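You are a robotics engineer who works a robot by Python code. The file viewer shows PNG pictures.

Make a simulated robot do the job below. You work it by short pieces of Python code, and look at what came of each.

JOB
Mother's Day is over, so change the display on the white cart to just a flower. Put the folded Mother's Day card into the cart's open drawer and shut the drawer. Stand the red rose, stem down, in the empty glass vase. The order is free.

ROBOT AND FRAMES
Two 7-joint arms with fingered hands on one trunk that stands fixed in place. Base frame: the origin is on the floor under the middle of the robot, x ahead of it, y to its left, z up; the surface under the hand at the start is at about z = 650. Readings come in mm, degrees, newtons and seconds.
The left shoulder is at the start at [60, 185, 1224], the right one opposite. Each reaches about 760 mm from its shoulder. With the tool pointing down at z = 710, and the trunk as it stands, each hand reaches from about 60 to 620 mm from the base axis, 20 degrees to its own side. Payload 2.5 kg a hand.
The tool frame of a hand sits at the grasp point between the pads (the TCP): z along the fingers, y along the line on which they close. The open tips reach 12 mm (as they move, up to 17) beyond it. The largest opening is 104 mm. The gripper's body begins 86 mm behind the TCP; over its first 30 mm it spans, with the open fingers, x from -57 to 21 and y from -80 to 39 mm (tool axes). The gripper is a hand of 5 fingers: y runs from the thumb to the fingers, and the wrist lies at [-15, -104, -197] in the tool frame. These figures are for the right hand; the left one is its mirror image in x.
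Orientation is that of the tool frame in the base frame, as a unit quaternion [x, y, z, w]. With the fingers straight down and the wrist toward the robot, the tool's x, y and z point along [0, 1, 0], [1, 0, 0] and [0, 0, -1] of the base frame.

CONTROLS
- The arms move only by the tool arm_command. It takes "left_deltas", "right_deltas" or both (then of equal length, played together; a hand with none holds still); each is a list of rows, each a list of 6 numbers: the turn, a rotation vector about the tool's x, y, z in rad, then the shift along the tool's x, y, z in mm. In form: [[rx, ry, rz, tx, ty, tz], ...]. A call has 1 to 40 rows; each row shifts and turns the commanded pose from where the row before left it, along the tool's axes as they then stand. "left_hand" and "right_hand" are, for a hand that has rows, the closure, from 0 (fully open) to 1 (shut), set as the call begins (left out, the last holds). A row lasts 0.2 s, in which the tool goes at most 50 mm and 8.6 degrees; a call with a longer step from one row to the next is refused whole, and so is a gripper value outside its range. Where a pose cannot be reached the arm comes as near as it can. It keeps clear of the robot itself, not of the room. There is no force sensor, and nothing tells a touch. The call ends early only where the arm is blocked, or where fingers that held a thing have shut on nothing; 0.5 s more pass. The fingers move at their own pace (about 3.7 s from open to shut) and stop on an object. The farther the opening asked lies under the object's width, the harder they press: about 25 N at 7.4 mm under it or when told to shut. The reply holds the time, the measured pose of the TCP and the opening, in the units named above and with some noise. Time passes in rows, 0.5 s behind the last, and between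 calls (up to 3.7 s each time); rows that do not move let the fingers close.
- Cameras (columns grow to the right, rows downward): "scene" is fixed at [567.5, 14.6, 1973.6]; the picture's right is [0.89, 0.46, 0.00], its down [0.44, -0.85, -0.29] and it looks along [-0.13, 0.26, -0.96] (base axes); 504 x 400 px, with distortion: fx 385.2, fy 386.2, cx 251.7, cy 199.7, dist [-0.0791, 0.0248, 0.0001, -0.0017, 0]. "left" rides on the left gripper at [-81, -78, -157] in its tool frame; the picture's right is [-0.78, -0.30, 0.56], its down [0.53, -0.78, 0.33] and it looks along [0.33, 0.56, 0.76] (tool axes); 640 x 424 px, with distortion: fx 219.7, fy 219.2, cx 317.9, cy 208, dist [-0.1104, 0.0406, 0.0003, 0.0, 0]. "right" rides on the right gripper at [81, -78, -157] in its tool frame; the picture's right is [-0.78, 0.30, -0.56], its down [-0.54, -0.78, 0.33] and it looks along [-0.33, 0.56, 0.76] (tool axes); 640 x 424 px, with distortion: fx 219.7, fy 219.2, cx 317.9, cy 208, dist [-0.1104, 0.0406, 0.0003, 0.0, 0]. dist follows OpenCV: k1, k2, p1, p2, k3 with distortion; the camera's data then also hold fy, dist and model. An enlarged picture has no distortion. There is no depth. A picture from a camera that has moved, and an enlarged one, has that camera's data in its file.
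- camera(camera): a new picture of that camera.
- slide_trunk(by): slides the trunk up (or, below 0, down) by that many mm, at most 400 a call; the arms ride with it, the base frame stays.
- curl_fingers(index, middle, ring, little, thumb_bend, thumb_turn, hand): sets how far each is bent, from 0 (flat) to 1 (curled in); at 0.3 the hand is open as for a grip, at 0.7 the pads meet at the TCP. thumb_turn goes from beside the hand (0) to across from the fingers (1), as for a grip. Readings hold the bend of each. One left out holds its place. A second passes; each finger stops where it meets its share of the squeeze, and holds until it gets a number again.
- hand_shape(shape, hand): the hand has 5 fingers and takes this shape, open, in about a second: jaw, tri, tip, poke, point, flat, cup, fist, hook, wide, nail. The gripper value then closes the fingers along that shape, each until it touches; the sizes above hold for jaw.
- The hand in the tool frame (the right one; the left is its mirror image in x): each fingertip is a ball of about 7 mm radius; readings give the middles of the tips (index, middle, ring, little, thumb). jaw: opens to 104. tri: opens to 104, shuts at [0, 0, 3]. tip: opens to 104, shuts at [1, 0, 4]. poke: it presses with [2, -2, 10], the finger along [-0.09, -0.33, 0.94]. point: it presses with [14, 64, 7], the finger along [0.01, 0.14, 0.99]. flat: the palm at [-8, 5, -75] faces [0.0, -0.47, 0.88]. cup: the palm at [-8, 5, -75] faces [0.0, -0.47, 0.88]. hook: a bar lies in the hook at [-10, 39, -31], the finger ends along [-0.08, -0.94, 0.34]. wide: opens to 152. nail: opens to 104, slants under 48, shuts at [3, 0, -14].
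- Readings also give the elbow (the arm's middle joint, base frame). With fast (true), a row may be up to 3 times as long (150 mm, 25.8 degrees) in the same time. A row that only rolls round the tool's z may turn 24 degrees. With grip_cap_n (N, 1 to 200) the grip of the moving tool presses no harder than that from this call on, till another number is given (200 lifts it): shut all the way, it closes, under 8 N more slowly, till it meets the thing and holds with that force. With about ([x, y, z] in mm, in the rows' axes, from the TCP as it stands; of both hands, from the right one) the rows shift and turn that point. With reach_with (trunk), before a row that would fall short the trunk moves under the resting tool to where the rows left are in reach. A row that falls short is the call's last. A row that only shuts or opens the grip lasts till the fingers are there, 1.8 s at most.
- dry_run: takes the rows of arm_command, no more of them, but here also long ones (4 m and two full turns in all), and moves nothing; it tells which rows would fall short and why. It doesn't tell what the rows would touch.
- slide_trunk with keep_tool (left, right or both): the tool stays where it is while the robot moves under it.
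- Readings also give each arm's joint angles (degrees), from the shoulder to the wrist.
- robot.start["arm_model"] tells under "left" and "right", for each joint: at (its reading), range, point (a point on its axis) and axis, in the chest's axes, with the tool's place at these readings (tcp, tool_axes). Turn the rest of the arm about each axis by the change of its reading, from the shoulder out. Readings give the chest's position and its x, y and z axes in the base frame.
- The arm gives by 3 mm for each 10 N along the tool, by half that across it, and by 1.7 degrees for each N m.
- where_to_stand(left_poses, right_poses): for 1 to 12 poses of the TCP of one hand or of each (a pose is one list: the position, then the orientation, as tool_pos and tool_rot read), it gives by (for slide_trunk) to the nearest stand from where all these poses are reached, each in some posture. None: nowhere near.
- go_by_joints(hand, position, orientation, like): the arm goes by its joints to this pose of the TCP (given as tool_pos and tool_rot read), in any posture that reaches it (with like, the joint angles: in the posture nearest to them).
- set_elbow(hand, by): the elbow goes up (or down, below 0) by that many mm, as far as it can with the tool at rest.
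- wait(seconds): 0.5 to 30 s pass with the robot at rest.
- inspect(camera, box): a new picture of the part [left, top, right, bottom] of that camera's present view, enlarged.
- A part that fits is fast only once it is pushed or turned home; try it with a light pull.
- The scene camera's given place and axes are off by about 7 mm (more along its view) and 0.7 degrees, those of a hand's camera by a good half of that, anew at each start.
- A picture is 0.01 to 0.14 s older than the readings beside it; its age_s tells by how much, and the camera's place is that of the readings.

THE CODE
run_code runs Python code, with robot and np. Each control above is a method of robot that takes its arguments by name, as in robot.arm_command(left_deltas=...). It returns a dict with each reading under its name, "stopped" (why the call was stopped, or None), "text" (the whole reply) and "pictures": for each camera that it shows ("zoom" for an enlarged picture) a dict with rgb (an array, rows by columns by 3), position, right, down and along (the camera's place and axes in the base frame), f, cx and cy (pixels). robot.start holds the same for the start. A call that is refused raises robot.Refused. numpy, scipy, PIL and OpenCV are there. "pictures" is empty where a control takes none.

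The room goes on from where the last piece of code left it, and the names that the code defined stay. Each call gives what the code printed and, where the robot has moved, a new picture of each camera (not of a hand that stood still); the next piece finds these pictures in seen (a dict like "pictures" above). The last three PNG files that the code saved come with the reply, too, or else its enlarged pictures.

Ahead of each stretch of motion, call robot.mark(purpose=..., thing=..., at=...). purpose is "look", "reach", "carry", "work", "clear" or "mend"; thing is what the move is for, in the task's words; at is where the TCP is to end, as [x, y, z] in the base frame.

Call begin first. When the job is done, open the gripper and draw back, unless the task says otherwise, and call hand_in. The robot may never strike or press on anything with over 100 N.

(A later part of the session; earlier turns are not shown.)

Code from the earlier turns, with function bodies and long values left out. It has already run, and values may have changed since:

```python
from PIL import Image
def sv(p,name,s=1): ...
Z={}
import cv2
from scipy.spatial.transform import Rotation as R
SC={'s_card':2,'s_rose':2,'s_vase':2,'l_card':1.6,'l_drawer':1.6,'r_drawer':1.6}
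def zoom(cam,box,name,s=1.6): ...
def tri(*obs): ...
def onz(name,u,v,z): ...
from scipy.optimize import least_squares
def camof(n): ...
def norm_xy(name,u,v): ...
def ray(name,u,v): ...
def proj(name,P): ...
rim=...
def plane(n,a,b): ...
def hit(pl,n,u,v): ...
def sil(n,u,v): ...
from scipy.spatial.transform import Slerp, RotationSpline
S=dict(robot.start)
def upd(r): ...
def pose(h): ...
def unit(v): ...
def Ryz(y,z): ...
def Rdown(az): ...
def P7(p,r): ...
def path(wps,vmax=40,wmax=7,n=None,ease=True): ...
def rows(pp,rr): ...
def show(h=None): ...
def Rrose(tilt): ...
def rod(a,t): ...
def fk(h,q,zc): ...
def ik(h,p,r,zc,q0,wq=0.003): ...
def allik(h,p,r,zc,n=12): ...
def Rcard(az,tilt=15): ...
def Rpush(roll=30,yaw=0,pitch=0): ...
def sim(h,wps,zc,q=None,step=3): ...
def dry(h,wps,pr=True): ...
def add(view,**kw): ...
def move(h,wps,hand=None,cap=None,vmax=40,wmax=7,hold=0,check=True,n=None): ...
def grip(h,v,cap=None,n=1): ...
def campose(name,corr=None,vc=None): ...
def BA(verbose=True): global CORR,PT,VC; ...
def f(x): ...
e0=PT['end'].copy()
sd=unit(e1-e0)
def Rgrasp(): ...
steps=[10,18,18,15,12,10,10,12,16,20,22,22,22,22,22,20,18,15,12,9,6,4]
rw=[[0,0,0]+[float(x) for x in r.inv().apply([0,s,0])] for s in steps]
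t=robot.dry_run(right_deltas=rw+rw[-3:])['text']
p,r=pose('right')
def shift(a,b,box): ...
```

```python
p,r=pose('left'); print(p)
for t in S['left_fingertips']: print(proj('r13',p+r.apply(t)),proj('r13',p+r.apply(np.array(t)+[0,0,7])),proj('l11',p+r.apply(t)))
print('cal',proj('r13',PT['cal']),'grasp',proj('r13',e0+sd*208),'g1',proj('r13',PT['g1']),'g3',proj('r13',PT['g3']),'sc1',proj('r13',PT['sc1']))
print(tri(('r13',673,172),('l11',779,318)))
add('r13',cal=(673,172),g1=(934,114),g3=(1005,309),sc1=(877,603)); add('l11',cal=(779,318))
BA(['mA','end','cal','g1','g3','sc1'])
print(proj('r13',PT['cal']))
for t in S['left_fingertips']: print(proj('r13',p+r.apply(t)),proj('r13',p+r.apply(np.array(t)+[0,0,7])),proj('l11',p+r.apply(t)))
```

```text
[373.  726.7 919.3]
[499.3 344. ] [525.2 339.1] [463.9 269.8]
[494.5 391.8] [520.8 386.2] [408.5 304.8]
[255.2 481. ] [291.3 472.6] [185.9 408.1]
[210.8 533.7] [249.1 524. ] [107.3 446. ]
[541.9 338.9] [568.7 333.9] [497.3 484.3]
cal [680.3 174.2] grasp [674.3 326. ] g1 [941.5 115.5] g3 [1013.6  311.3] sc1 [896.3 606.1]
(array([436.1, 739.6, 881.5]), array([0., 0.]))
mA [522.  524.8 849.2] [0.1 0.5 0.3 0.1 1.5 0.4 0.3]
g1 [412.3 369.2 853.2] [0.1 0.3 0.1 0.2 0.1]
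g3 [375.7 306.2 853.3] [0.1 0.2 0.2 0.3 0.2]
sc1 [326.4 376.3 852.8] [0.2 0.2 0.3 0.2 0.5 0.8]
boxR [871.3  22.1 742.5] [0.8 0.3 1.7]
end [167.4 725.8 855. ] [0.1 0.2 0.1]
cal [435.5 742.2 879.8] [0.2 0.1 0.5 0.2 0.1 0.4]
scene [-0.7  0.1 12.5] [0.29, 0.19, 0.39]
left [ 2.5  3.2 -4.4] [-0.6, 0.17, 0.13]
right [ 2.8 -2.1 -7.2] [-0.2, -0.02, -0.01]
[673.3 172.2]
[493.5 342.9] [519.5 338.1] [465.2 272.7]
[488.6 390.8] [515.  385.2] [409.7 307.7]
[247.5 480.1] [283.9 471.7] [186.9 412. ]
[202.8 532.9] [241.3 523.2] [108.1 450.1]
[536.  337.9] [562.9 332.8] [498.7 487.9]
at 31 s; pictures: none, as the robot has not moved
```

```python
def avgpose(h,n=6):
    # mean pose from the hand camera's data; nothing moves
    ps=[];Ms=[]
    for i in range(n):
        rr=robot.camera(camera=h)
        if h+'_tool_pos' in rr: ps.append(rr[h+'_tool_pos']); Ms.append(R.from_quat(rr[h+'_tool_rot']))
    if not ps: print('no readings',rr.keys()); return pose(h)
    print('std',np.std(ps,0))
    return np.mean(ps,0),R.concatenate(Ms).mean()
Lp=avgpose('left'); print(Lp[0])
e0=PT['end'].copy(); e1=PT['cal'].copy(); sd=unit(e1-e0)
Pr=e0+sd*206-Lp[1].apply([0,0,3]); print(Pr)
pR,rR=pose('right')
n=7
a=path([Lp,(Pr,Lp[1])],n=n); b=path([(pR,rR),(np.array([400,70,765.]),rR)],n=n)
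print(robot.dry_run(left_deltas=rows(*a),right_deltas=rows(*b))['text'])
robot.mark(purpose='reach',thing='red rose',at=[float(x) for x in Pr])
upd(robot.arm_command(left_deltas=rows(*a),right_deltas=rows(*b),left_hand=0.75)); show()
zoom('left',[240,165,420,300],'l14',1.8)
zoom('right',[70,200,200,330],'r14',1.8)
p,r=pose('left')
print([proj('l14',p+r.apply([x,0,3])) for x in (-40,0,40)])
```

```text
no readings dict_keys(['stopped', 'text', 'taken', 'pictures'])
[373.  726.7 919.3]
[372.  737.5 876.8]
every row is in reach
left fingertips at the last pose, as now bent (base frame): [[375.0, 764.0, 879.0], [357.0, 761.0, 877.0], [345.0, 713.0, 925.0], [333.0, 708.0, 930.0], [375.0, 714.0, 866.0]]
right fingertips at the last pose, as now bent (base frame): [[399.0, 19.0, 785.0], [389.0, 16.0, 772.0], [379.0, 9.0, 762.0], [373.0, 3.0, 752.0], [426.0, 55.0, 779.0]]
t 32.9 stopped None chest [-1.4, -1.0, 1068.3]
left [371.2, 737.0, 875.2] [-0.087, 0.987, 0.133, 0.034] w 25.3 q [104.4, 73.4, -123.1, 46.4, 53.5, -64.1, 90.3] elbow [154.4, 436.7, 1080.9]
    tri [0.61, 0.59, 0.95, 0.96, 0.61, 1.0] [[-9.2, 20.8, 4.0], [9.1, 19.6, 3.9], [24.6, -6.3, -54.9], [35.3, -8.1, -62.6], [-0.9, -20.8, 2.8]]
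right [402.0, 72.7, 767.4] [0.664, 0.383, 0.321, -0.557] w 0.0 q [68.6, 37.0, -116.9, 108.7, -33.2, -26.8, -146.8] elbow [266.5, -336.0, 975.9]
    fist [1.0, 1.0, 1.0, 1.0, 0.86, 0.85] [[6.4, -5.7, -59.3], [-9.7, -7.5, -58.2], [-24.5, -10.0, -63.7], [-37.3, -9.9, -66.3], [18.4, 17.0, -18.9]]
[array([703.1, 308.5]), array([502.3, 432.6]), array([327.1, 540.9])]
at 33 s; pictures: scene, right, left, l14.png, r14.png
```

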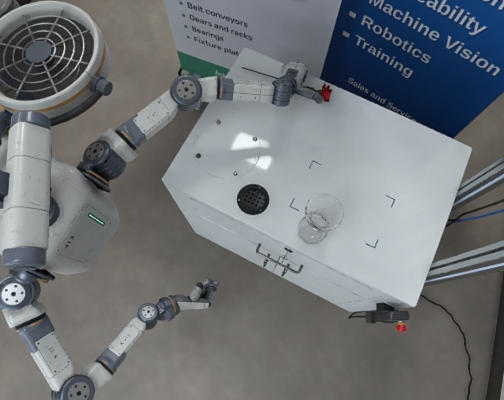

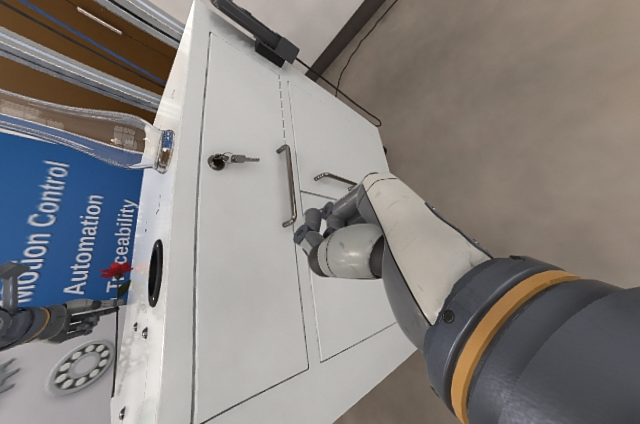

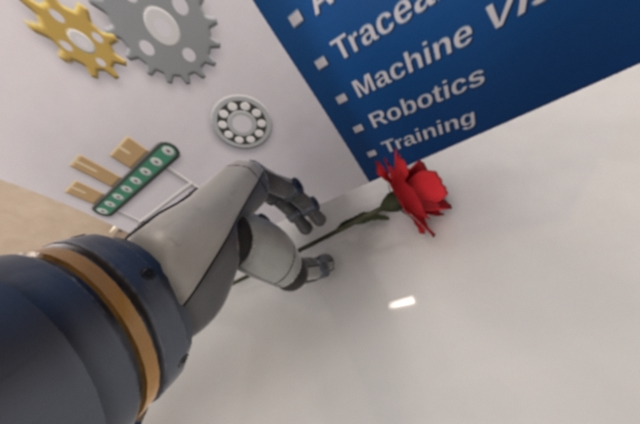

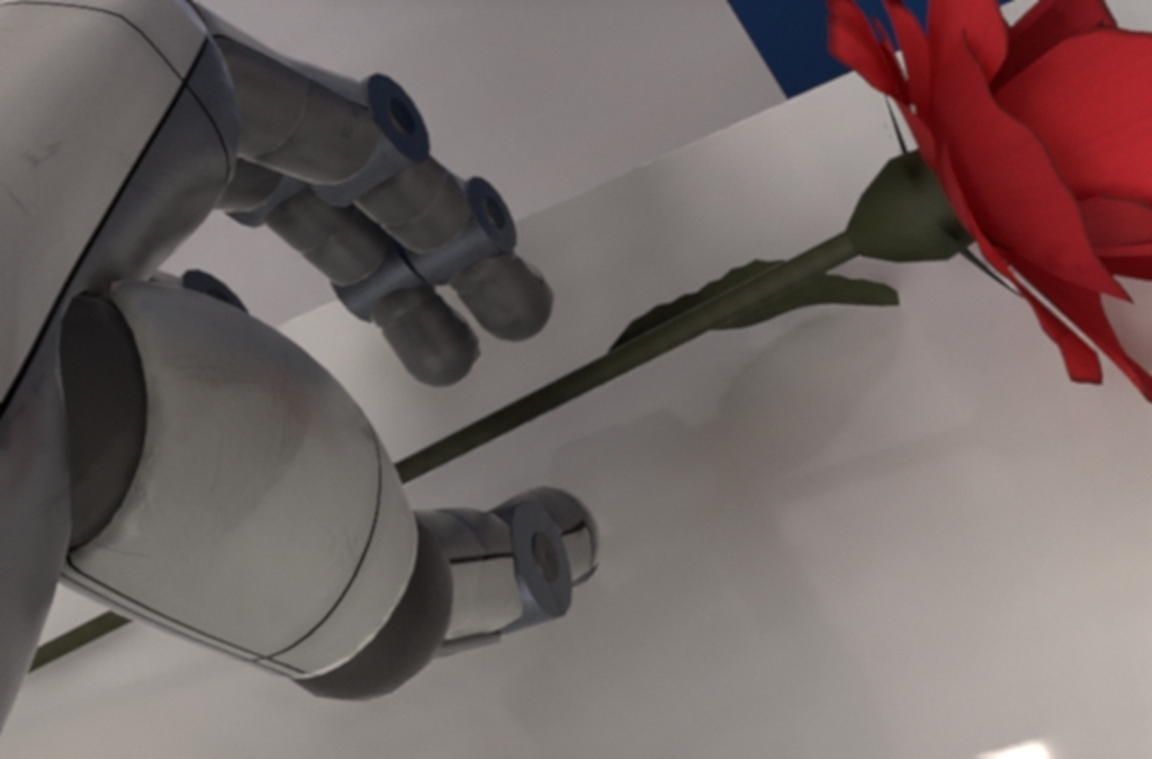

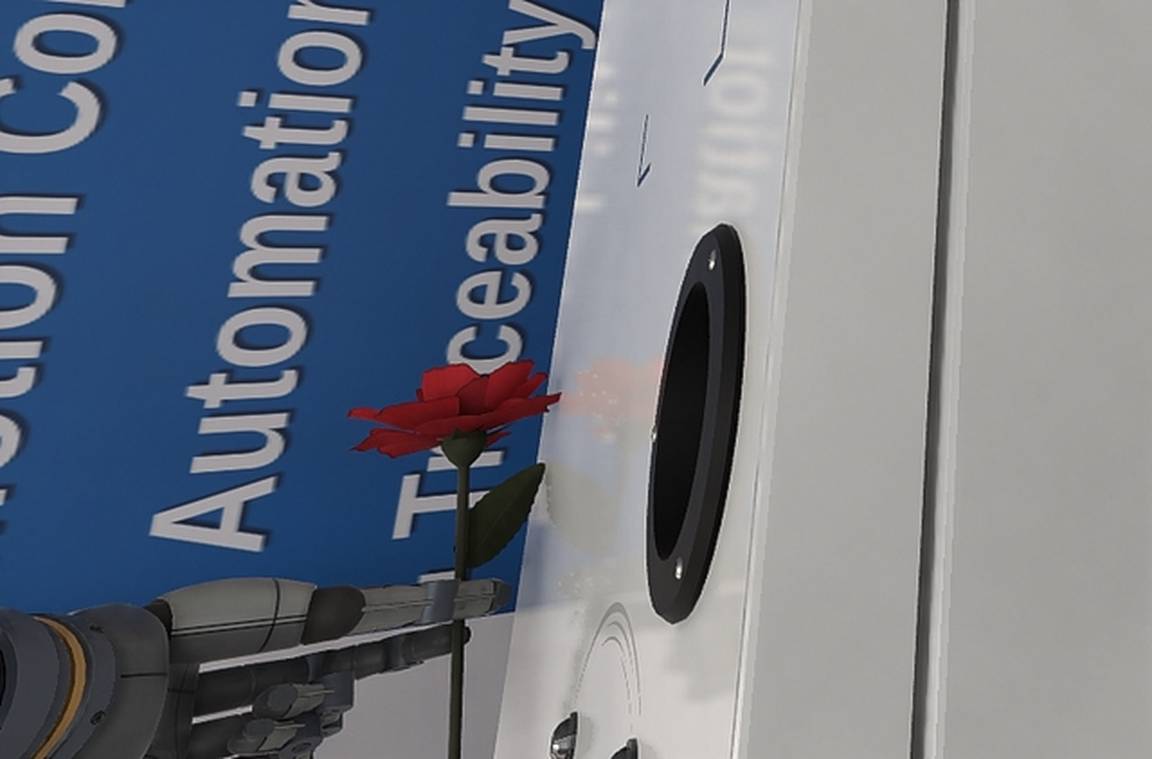

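```python
upd(robot.arm_command(left_deltas=[[0,0,0,0,0,-2],[0]*6],left_hand=1.0,grip_cap_n=8)); show('left')
```

```text
t 33.7 stopped None chest [-1.4, -1.0, 1068.3]
left [369.2, 737.7, 876.6] [-0.088, 0.987, 0.133, 0.033] w 2.4 q [104.7, 73.7, -123.1, 46.8, 53.1, -64.3, 90.2] elbow [153.4, 440.6, 1081.8]
    tri [0.68, 0.68, 0.95, 0.96, 0.68, 1.0] [[-9.2, 8.5, 4.7], [8.6, 8.1, 4.9], [24.6, -6.3, -54.9], [35.3, -8.1, -62.6], [-0.9, -11.5, 3.3]]
at 34 s; pictures: scene, left
```

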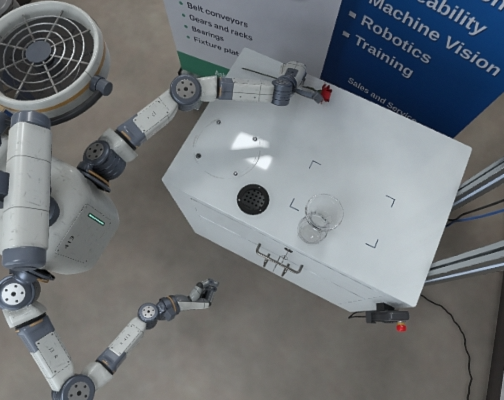

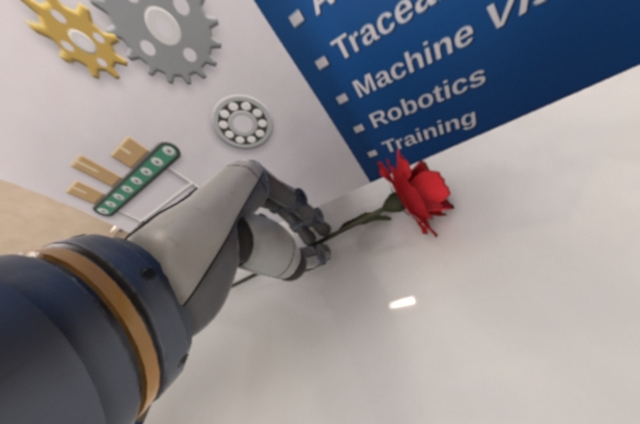

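```python
zoom('left',[225,140,465,320],'l15',1.8)
zoom('right',[70,250,150,345],'r15',1.8)
zoom('scene',[235,55,340,115],'s18',2)
```

```text
at 34 s; pictures: l15.png, r15.png, s18.png
```

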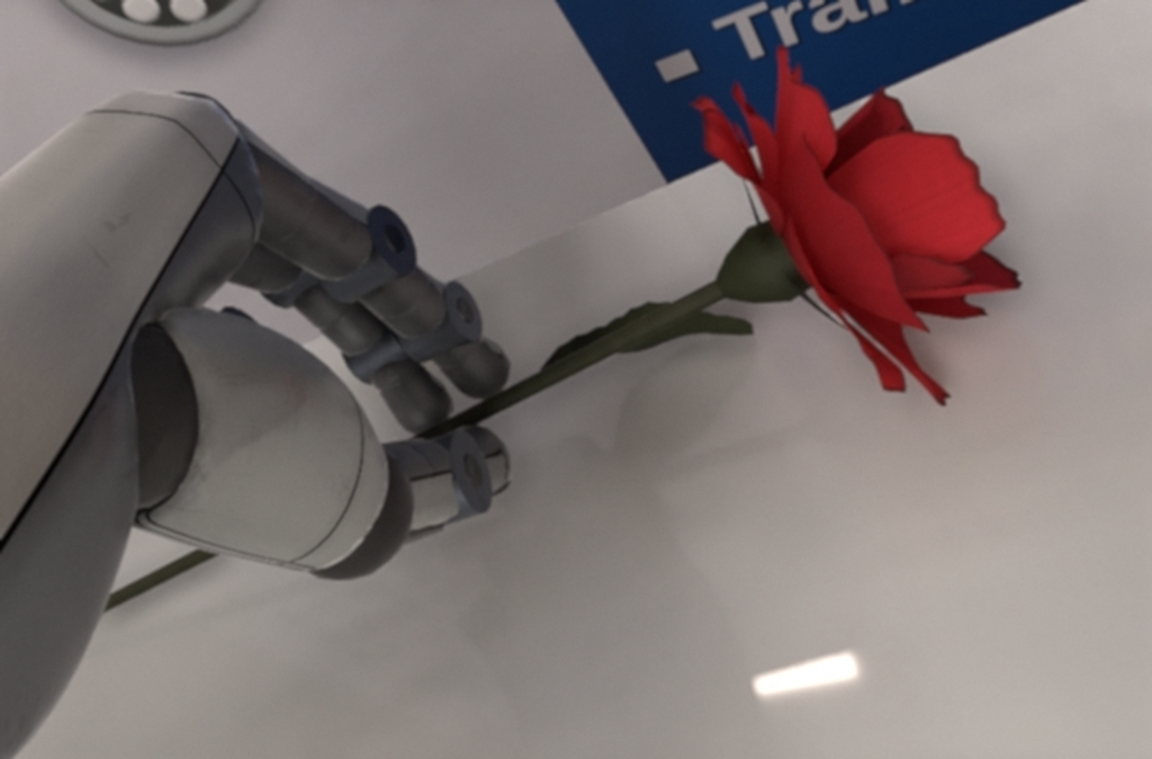

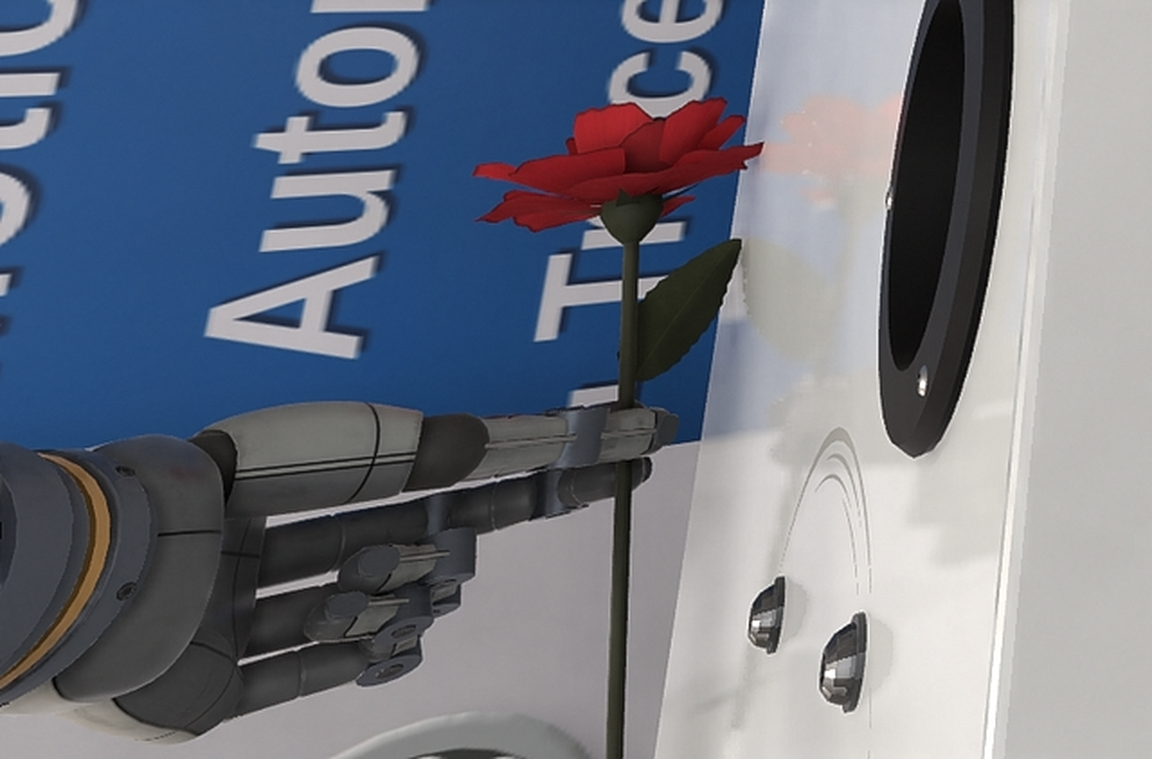

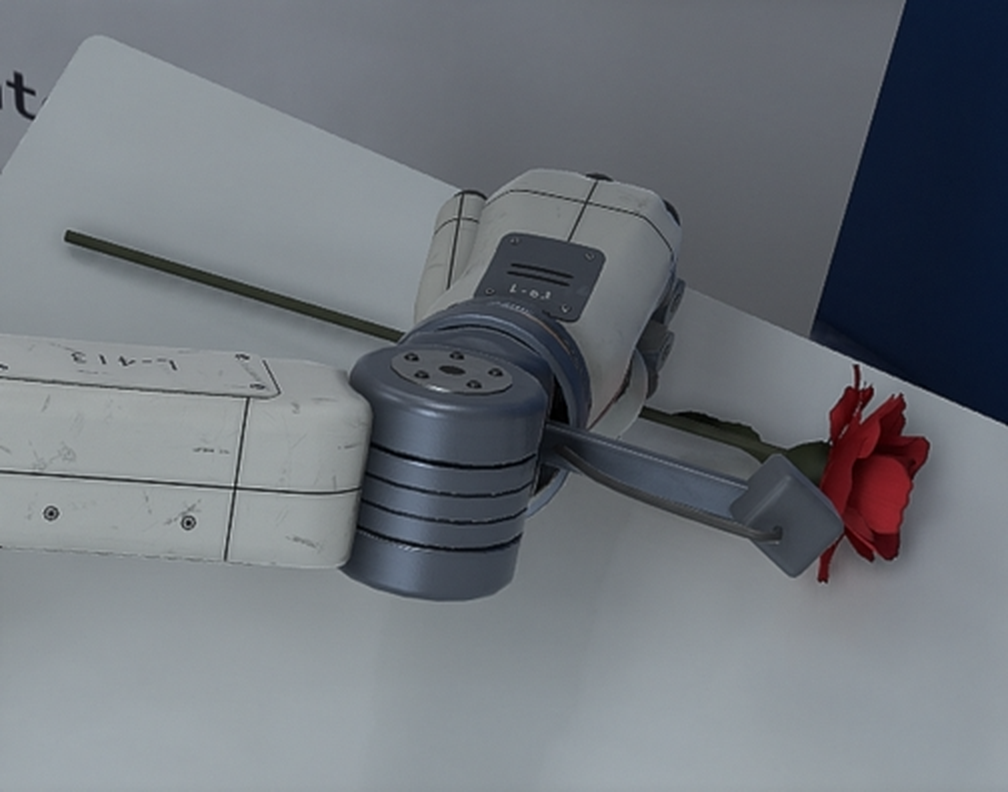

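```python
def f(x): return [np.linalg.norm(onz(*ob,x[2])[:2]-x[:2])-x[3] for ob in rim]
V=least_squares(f,[600,330,1040,50]).x; print('rim',V); C=V[:2]
def Rv(a): a=np.radians(a); return Ryz([-np.sin(a),np.cos(a),0],[np.cos(a),np.sin(a),0])
p,r=pose('left')
for up in [120,170,220]:
    for a in [-20,-5]:
        wl=[(p,r),(np.array([560,450,1290.-up]),Slerp([0,1],R.concatenate([r,Rv(a)]))(.75)),(np.array([*C,1325.-up]),Rv(a)),(np.array([*C,1115.-up]),Rv(a)),(np.array([C[0]-110,C[1]+20,1130.-up]),Rv(a))]
        print(up,a,dry('left',wl,False)[:150])
        if up==170 and a==-20: sim('left',[(w[0]+[0,0,up],w[1]) for w in wl],1068+up)
```

```text
rim [ 608.9  309.5 1085.9   46.4]
120 -20 every row is in reach
120 -5 every row is in reach
170 -20 every row is in reach
[ 369.2  737.7 1046.6] [ 104.8   73.6 -123.    46.6   53.3  -64.5   90. ] 0.0 el [ 152.   439.3 1250.9] wr [ 365.2  583.1 1208.3]
[ 407.3  698.7 1103.3] [ 116.8   80.3 -117.1   61.8   48.2  -70.1   91. ] 0.0 el [ 120.3  448.1 1258.2] wr [ 358.6  553.5 1266.5]
[ 462.1  627.8 1180. ] [ 125.    83.9 -110.    77.1   49.3  -72.4   97. ] 0.0 el [ 102.7  451.4 1259.5] wr [ 348.9  503.7 1327.8]
[ 513.6  543.2 1243.8] [ 127.3   83.7 -106.5   89.4   50.6  -67.8  110.9] 0.0 el [ 102.1  451.3 1262.8] wr [ 345.6  446.6 1355.7]
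[ 561.5  446.5 1291.3] [ 124.6   80.2 -105.7   99.8   42.7  -58.3  134.1] 0.0 el [ 116.5  447.8 1270.3] wr [ 355.7  381.2 1349.9]
[ 599.8  338.5 1319.1] [ 116.2   70.9 -104.3  106.5   21.   -55.1  165.9] 0.0 el [ 158.   433.7 1280.6] wr [ 379.2  301.2 1319.3]
[ 608.9  309.5 1237.9] [ 65.4  67.  -63.3 108.8  -3.2 -56.4 172. ] 0.0 el [ 174.7  426.5 1195.4] wr [ 387.8  278.8 1222.9]
[ 608.9  309.5 1119.9] [ 26.6  52.1 -33.  101.6 -27.4 -46.6 172. ] 0.0 el [ 153.   391.3 1089.4] wr [ 387.8  278.8 1104.9]
[ 511.4  327.3 1126.6] [ -8.6  58.9  -4.6 123.7 -27.9 -48.1 172. ] 0.0 el [  58.6  415.2 1095.6] wr [ 290.2  296.6 1111.5]
[ 498.9  329.5 1130. ] [-14.   59.2   0.3 126.4 -27.6 -47.9 172. ] 0.0 el [  45.8  416.8 1099. ] wr [ 277.8  298.8 1115. ]
170 -5 every row is in reach
220 -20 every row is in reach
220 -5 every row is in reach
at 34 s; pictures: scene
```

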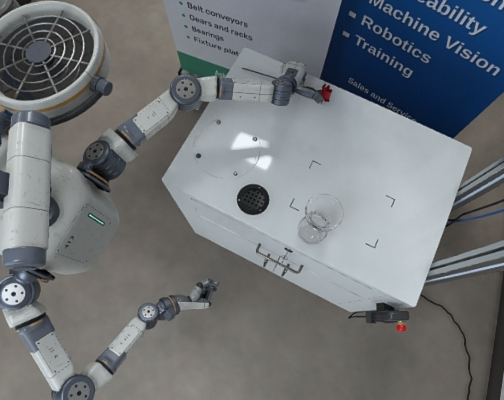

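```python
robot.mark(purpose='carry',thing='red rose',at=[609,310,1120])
upd(robot.slide_trunk(by=190)); show()
zoom('left',[225,140,465,320],'l16',1.8)
zoom('right',[55,225,190,424],'r16',1.8)
zoom('scene',[220,5,360,115],'s19',2)
```

```text
t 36.6 stopped None chest [-0.4, -0.4, 1260.0]
left [369.2, 736.4, 1067.1] [-0.088, 0.987, 0.133, 0.033] w 0.1 q [104.7, 73.4, -123.4, 46.4, 53.6, -64.3, 90.1] elbow [153.3, 438.6, 1270.8]
    tri [0.7, 0.71, 1.0, 1.0, 0.71, 1.0] [[-9.5, 2.6, 4.2], [9.3, 3.4, 3.3], [24.6, -4.4, -62.2], [36.4, -6.8, -67.9], [0.1, -5.7, 1.7]]
right [401.5, 72.3, 956.6] [0.664, 0.383, 0.32, -0.557] w 0.0 q [67.8, 37.2, -116.1, 108.5, -32.9, -26.4, -147.6] elbow [266.5, -332.0, 1165.9]
    fist [1.0, 1.0, 1.0, 1.0, 0.86, 0.85] [[6.4, -5.7, -59.3], [-9.7, -7.5, -58.2], [-24.5, -10.0, -63.7], [-37.3, -9.9, -66.3], [18.4, 17.0, -18.9]]
at 37 s; pictures: scene, right, left, l16.png, r16.png, s19.png
```

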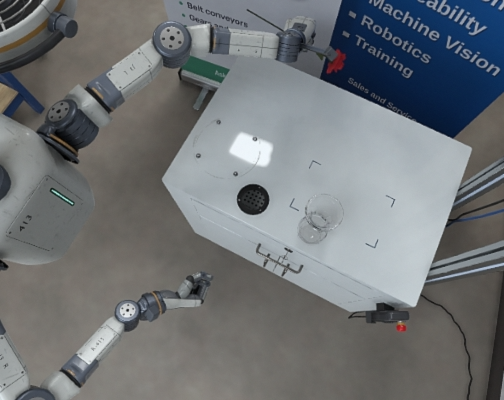

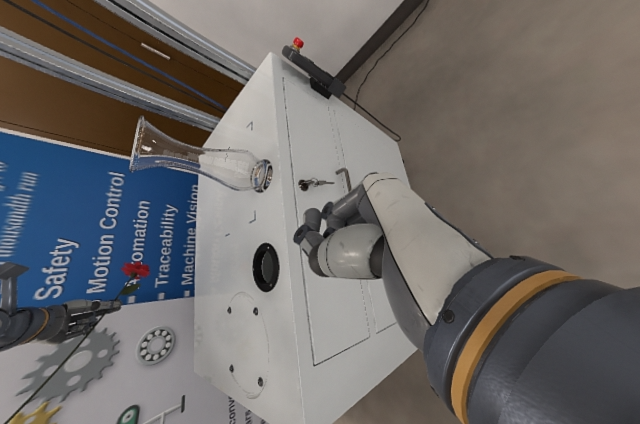

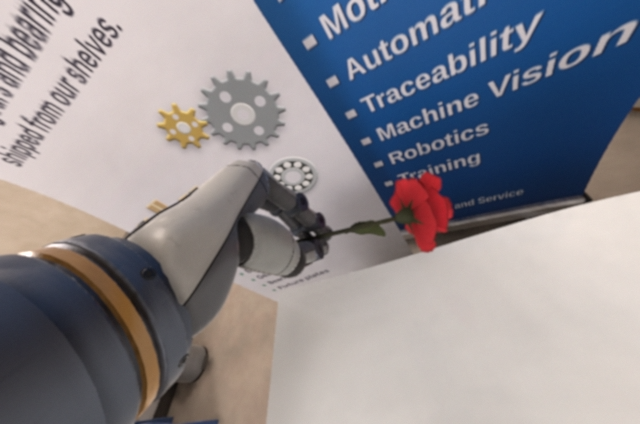

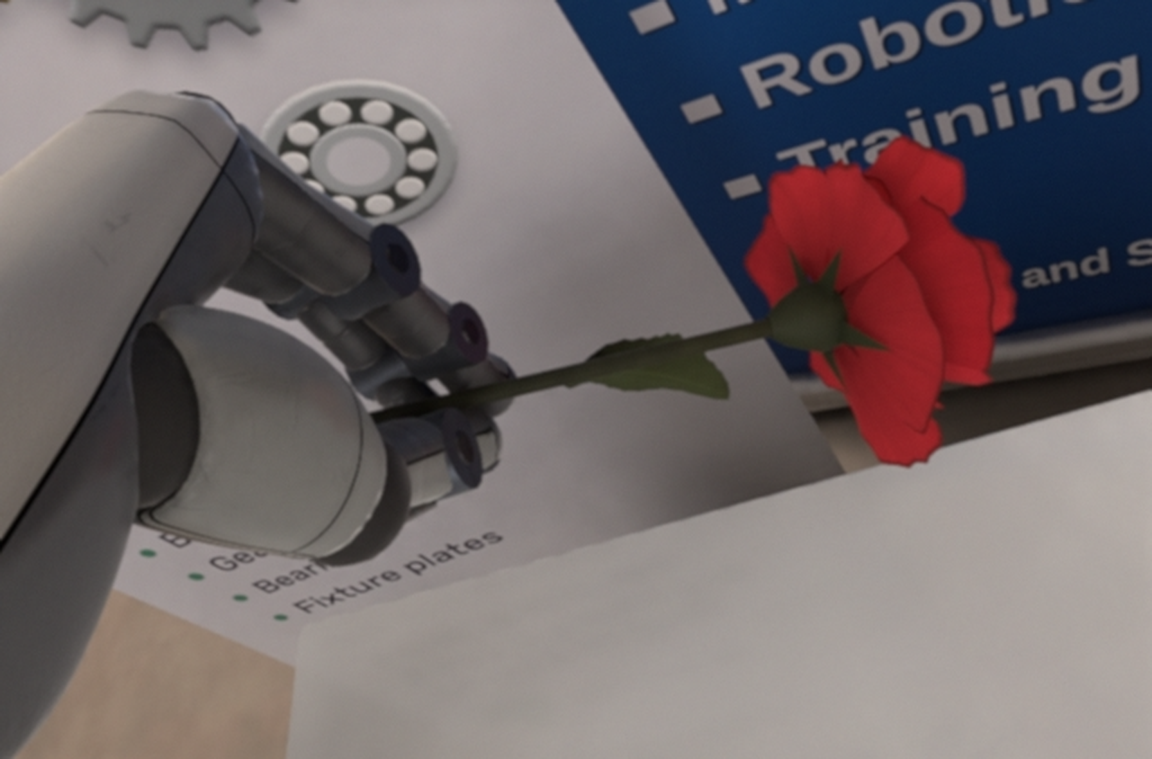

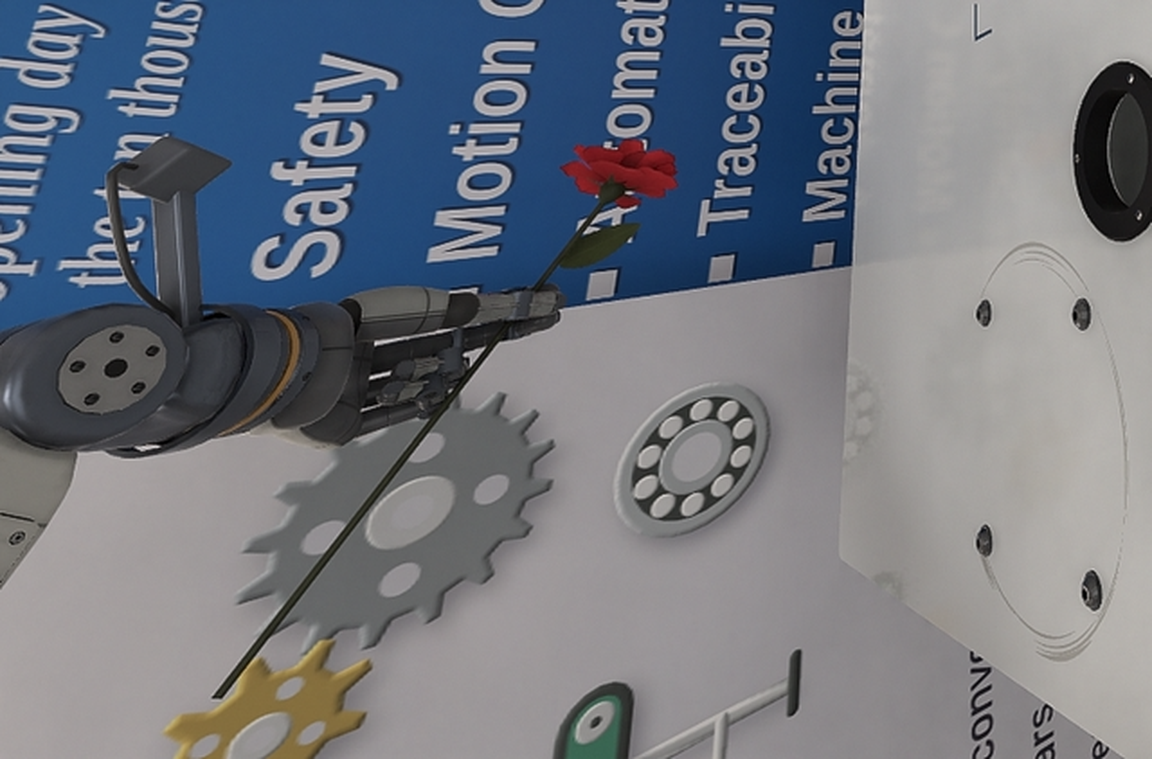

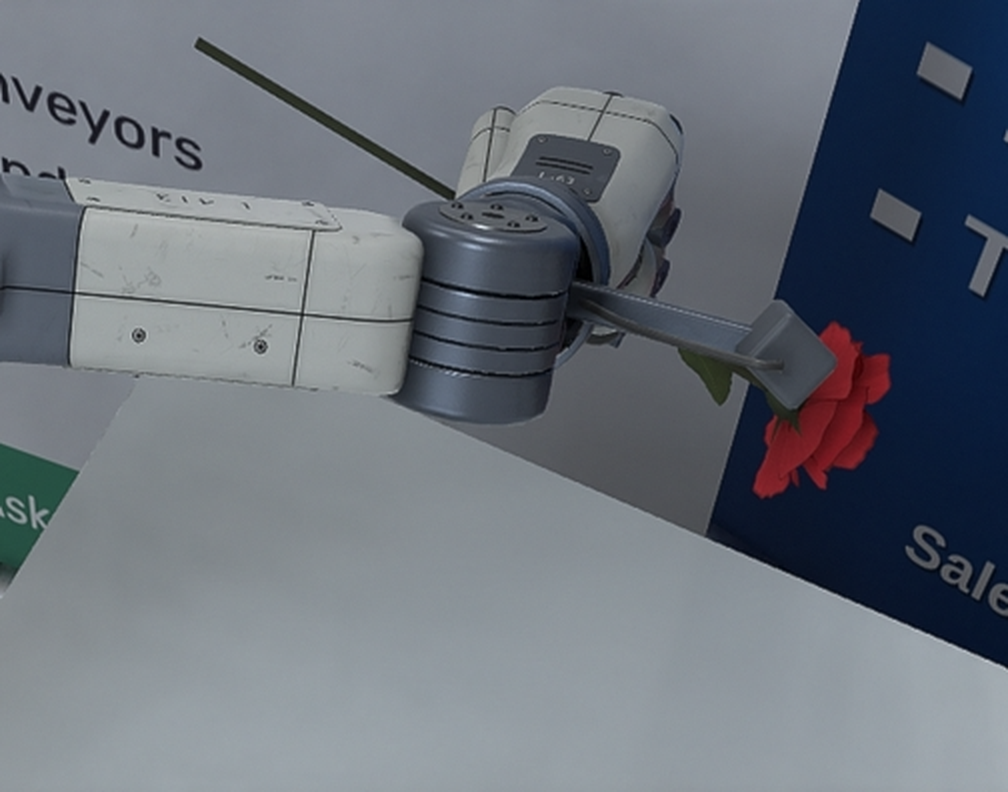

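```python
p,r=pose('left')
E=tri(('r16',217,696),('s19',197,42)); K=tri(('r16',602,203),('l16',771,327)); print(E,K,np.linalg.norm(E[0]-K[0]))
Et=r.inv().apply(E[0]-p); Kt=r.inv().apply(K[0]-p); d=unit(Et-Kt); print(Et,Kt,d*100)
for x in [-20,-9.5,0,9.3,25,36,45]:
    s=(x-Kt[0])/d[0]; print(x,Kt+d*s,round(s))
zoom('left',[265,195,365,285],'l17',1.8)
zoom('right',[65,280,130,345],'r17',1.8)
```

```text
(array([ 206.4,  691.3, 1167.6]), array([0.9, 0.9])) (array([ 438.2,  749.5, 1042.6]), array([1., 1.])) 269.7361584933514
[ 158.5   12.6 -115.6] [-67.8  -6.4  29.9] [ 83.9   7.1 -54. ]
-20 [-20.   -2.4  -0.8] 57
-9.5 [-9.5 -1.5 -7.5] 69
0 [  0.   -0.7 -13.6] 81
9.3 [  9.3   0.1 -19.6] 92
25 [ 25.    1.4 -29.7] 111
36 [ 36.    2.3 -36.8] 124
45 [ 45.    3.1 -42.6] 134
at 37 s; pictures: l17.png, r17.png
```

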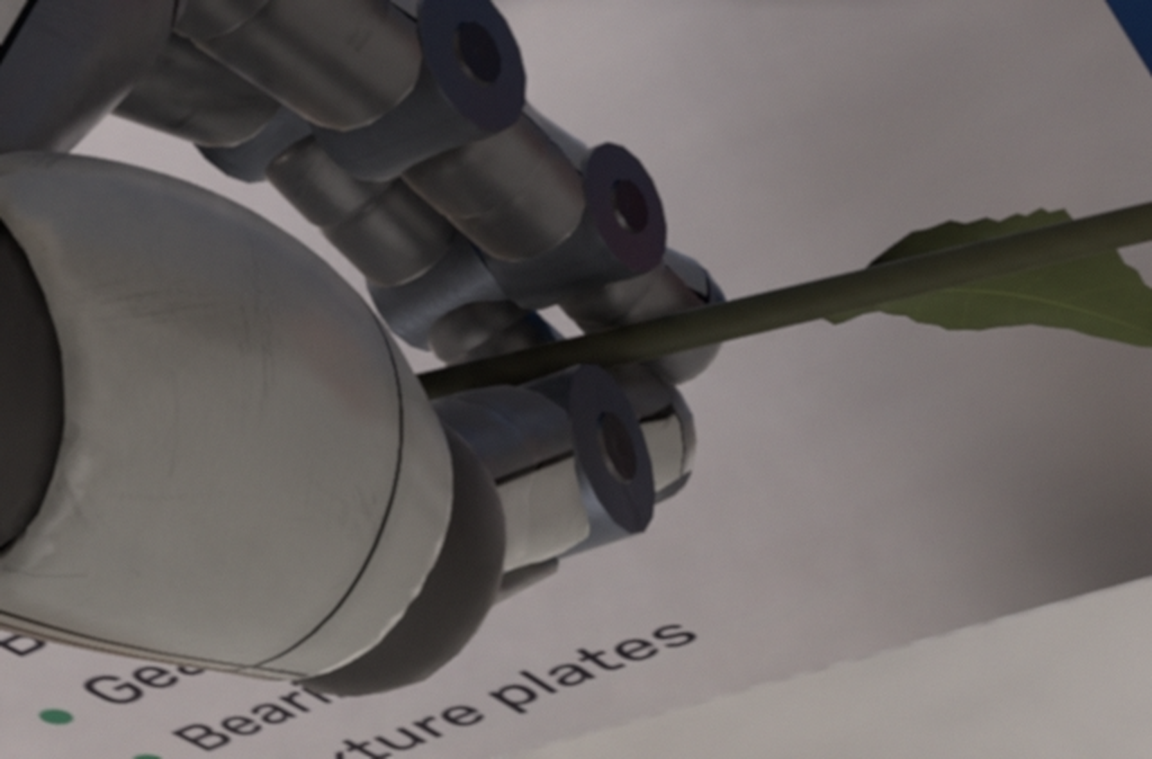

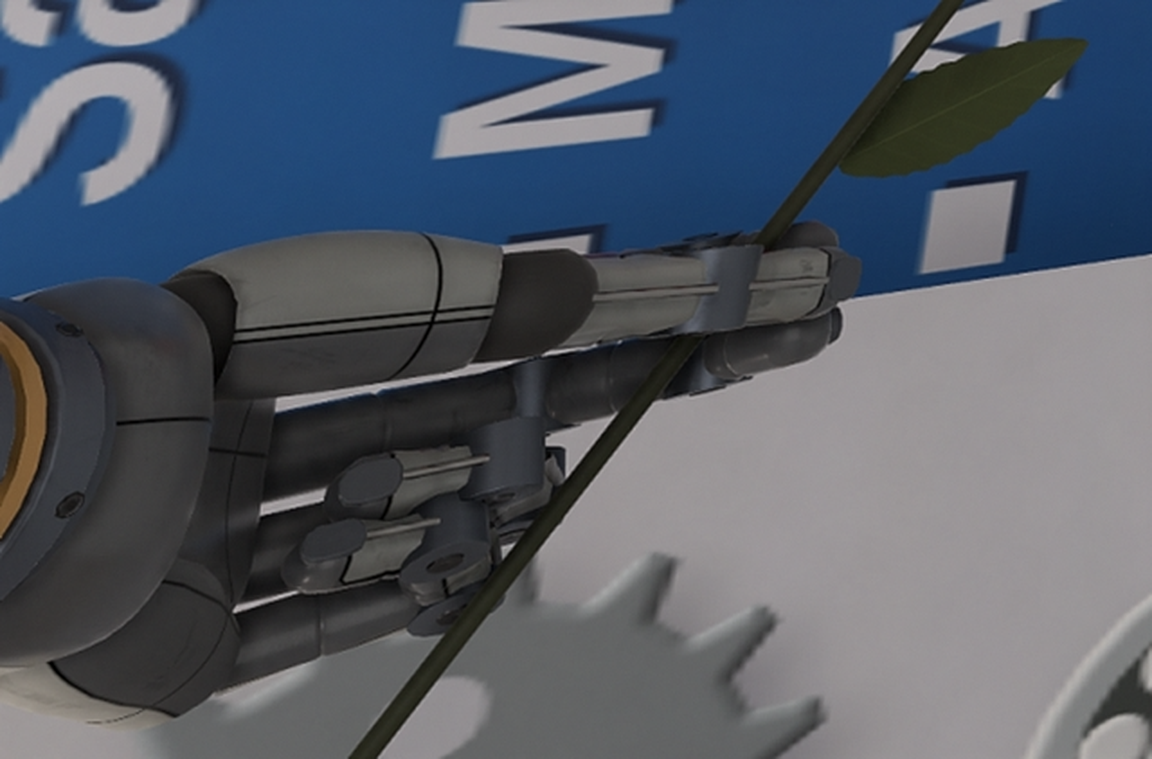

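```python
def crop(name,box,out,k=3,gamma=1.0,stretch=False):
    s=SC[name]; im=Image.fromarray(np.asarray(Z[name]['rgb']).astype('uint8'))
    l,t,r_,b=box; im=im.resize((int((r_-l)*k),int((b-t)*k)),Image.BICUBIC,box=(l/s,t/s,r_/s,b/s))
    a=np.asarray(im)/255.
    if stretch: lo,hi=np.percentile(a,[8,99.5]); a=np.clip((a-lo)/(hi-lo),0,1)
    Image.fromarray((a**gamma*255).astype('uint8')).save(out)
crop('r15',(460,360,720,540),'c1.png',4,0.6)
crop('l15',(320,290,600,520),'c2.png',4,0.6)
crop('r4',(310,470,410,570),'c3.png',7,1.0,True)
```

```text
at 37 s; pictures: c1.png, c2.png, c3.png
```

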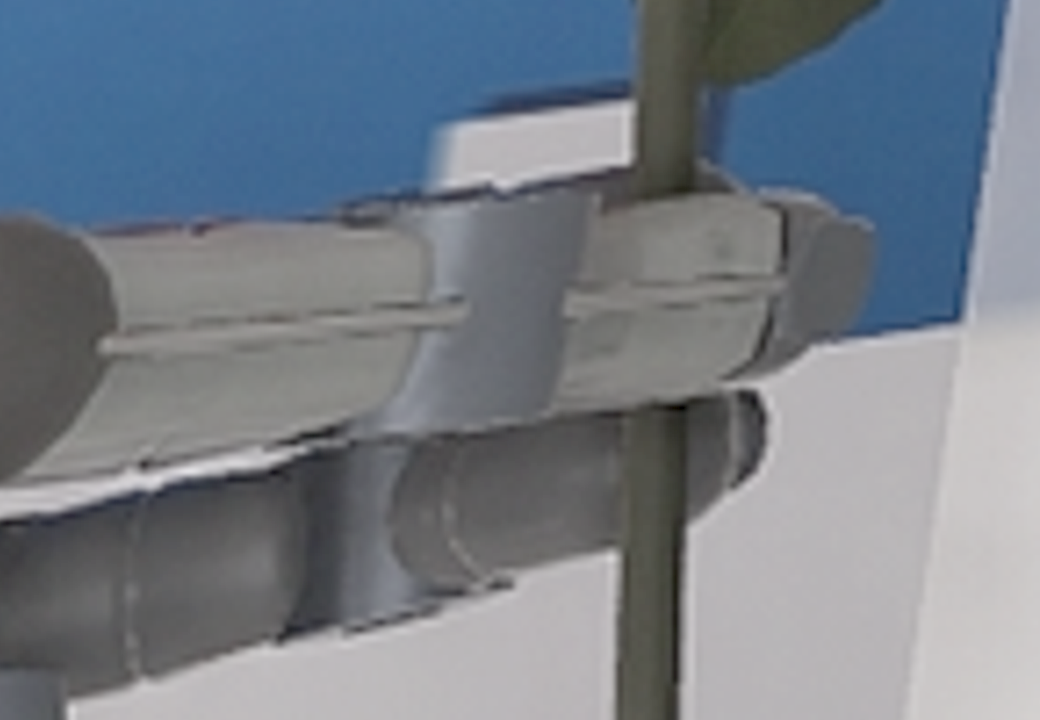

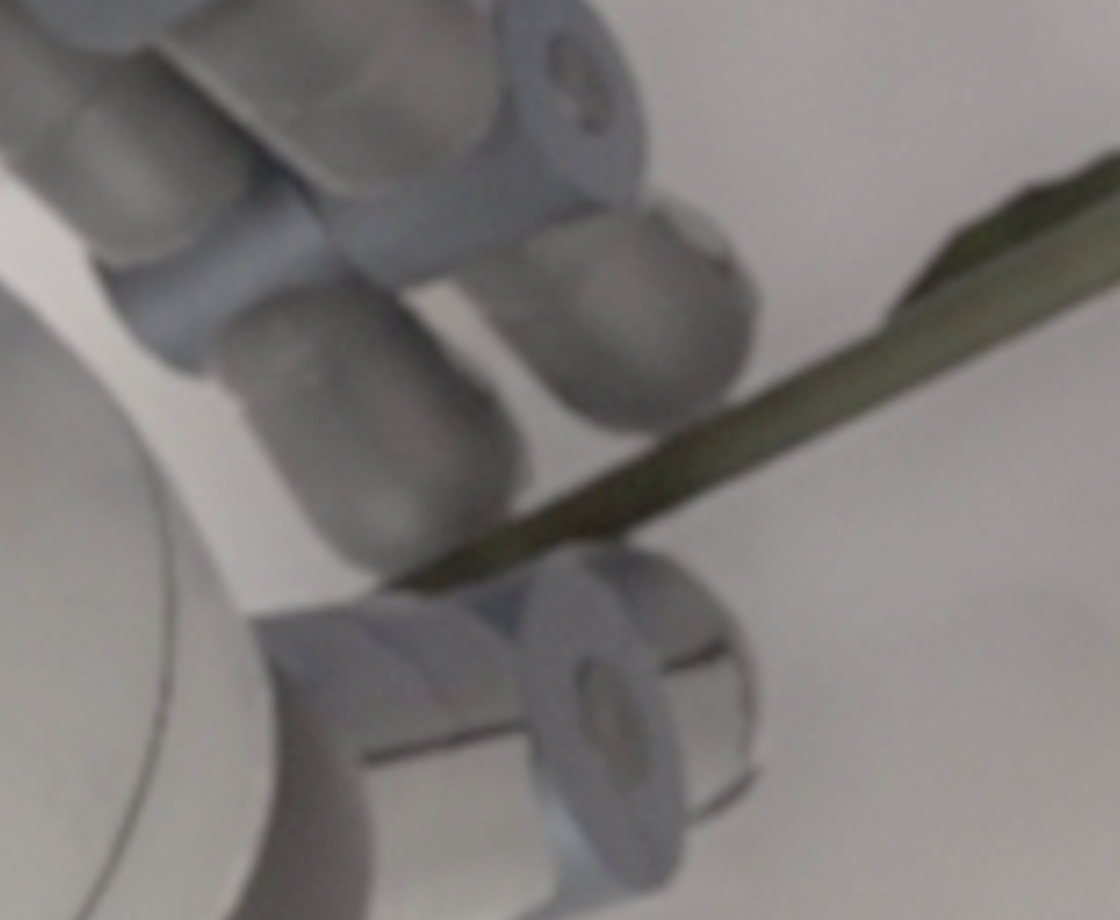

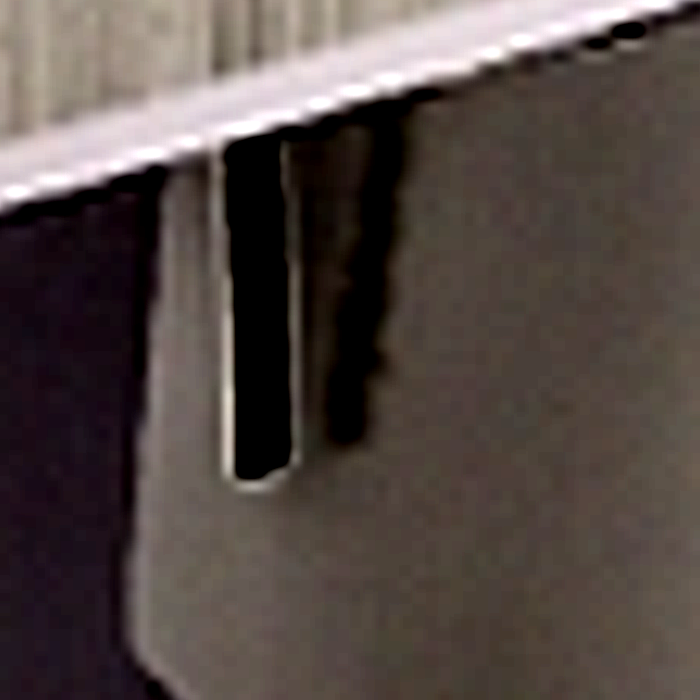

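```python
robot.mark(purpose='mend',thing='red rose',at=[410,590,873])
Rs=R.from_euler('z',3,degrees=True)*Rrose(8)*R.from_rotvec([0,-np.radians(15),0])
a=path([pose('left'),(np.array([400,620,975.]),Rs),(np.array([410,590,912.]),Rs)],vmax=28,wmax=4)
rw=rows(*a)+[[0,0,0]+[float(x) for x in Rs.inv().apply([0,0,-s])] for s in (9,8,7,6,5,3)]
t=robot.dry_run(left_deltas=rw)['text']; print(t)
if 'every row' in t:
    upd(robot.arm_command(left_deltas=rw)); show('left')
    zoom('left',[225,140,465,320],'l18',1.8)
    zoom('right',[130,205,260,400],'r18',1.8)
```

```text
every row is in reach
left fingertips at the last pose, as now bent (base frame): [[419.0, 595.0, 874.0], [402.0, 594.0, 869.0], [367.0, 574.0, 923.0], [355.0, 570.0, 924.0], [411.0, 585.0, 872.0]]
t 40.5 stopped None chest [-0.4, -0.5, 1260.1]
left [409.2, 591.5, 874.7] [-0.051, 0.981, 0.077, 0.171] w 0.1 q [75.3, 70.5, -122.4, 73.2, 34.9, -52.8, 148.9] elbow [159.0, 437.2, 1224.6]
    tri [0.7, 0.71, 1.0, 1.0, 0.7, 1.0] [[-9.5, 2.6, 4.2], [9.0, 2.5, 3.6], [24.9, -4.6, -64.3], [37.0, -5.9, -69.0], [-0.2, -5.2, 2.0]]
at 41 s; pictures: scene, left, l18.png, r18.png
```

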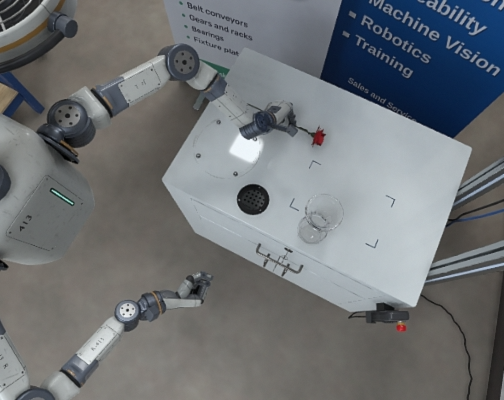

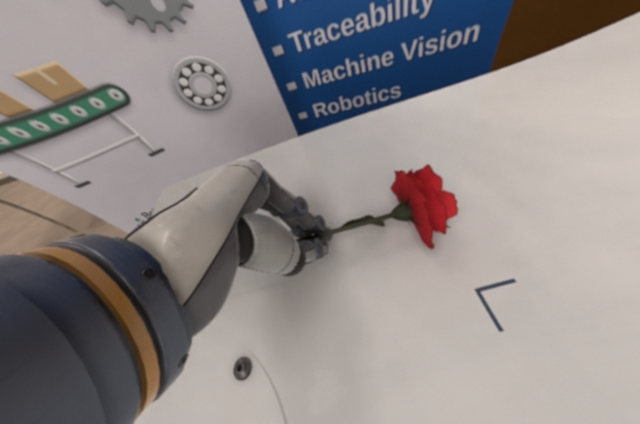

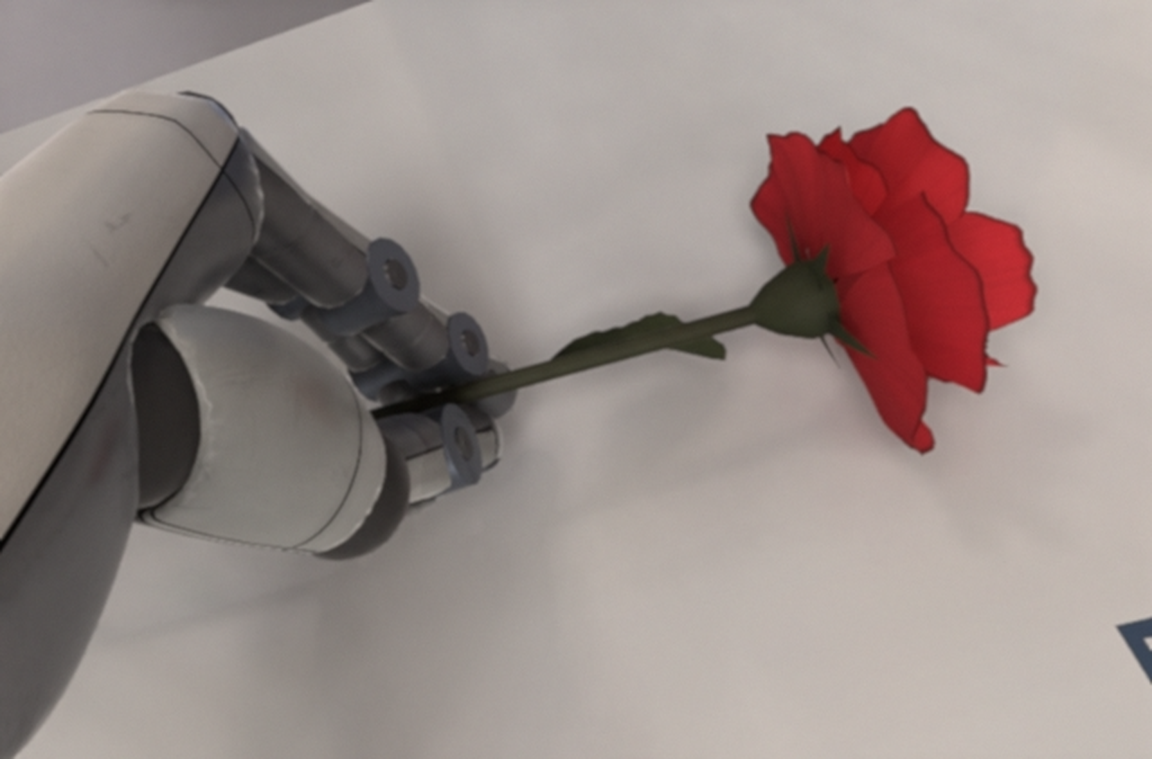

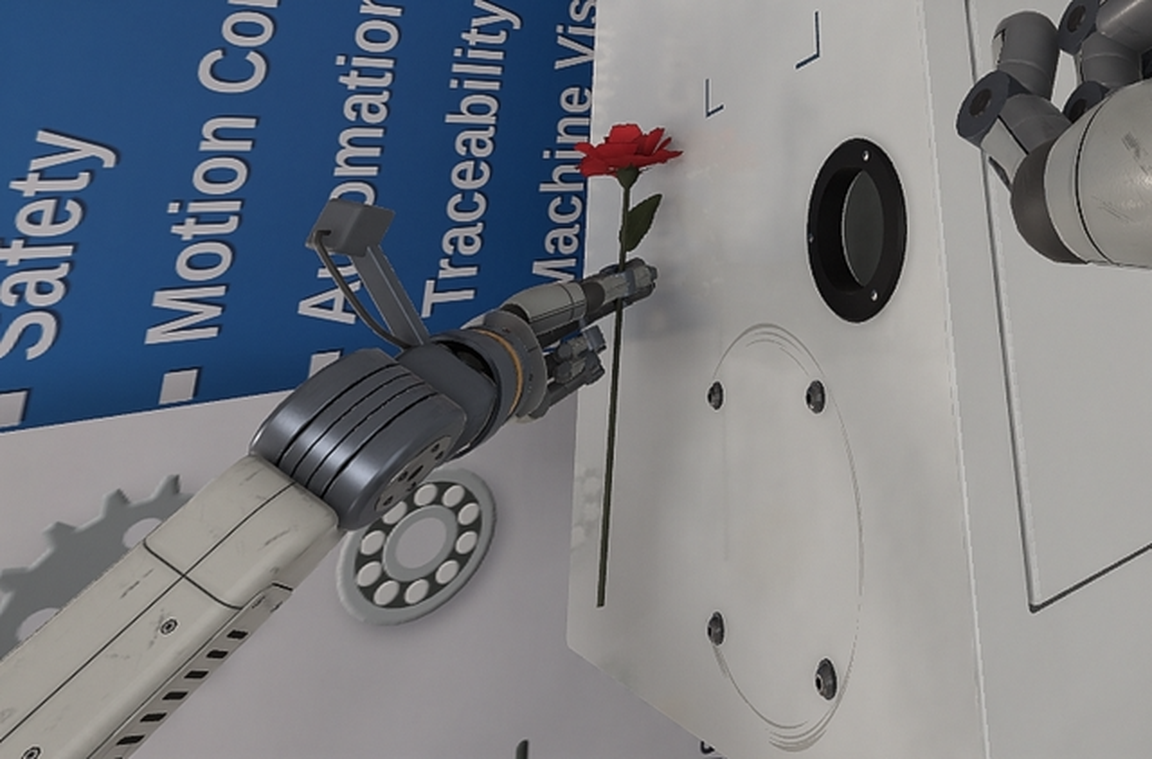

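```python
upd(robot.arm_command(left_deltas=[[0,float(np.radians(a)),0,0,0,0] for a in (1,2,4,4,3,1)],left_hand=0.76)); show('left')
zoom('left',[225,140,465,320],'l19',1.8)
zoom('right',[165,230,245,310],'r19',1.8)
zoom('scene',[215,85,340,170],'s20',2)
```

```text
t 42.1 stopped None chest [-0.3, -0.5, 1260.1]
left [409.5, 589.9, 874.6] [-0.058, 0.995, 0.073, 0.043] w 23.8 q [76.5, 62.4, -120.9, 61.0, 52.9, -60.0, 125.8] elbow [193.5, 414.1, 1214.7]
    tri [0.6, 0.6, 0.95, 0.96, 0.61, 1.0] [[-9.3, 18.2, 3.8], [8.4, 19.1, 3.8], [24.7, -6.3, -55.0], [35.9, -7.7, -61.4], [-0.2, -20.0, 2.2]]
at 42 s; pictures: scene, left, l19.png, r19.png, s20.png
```

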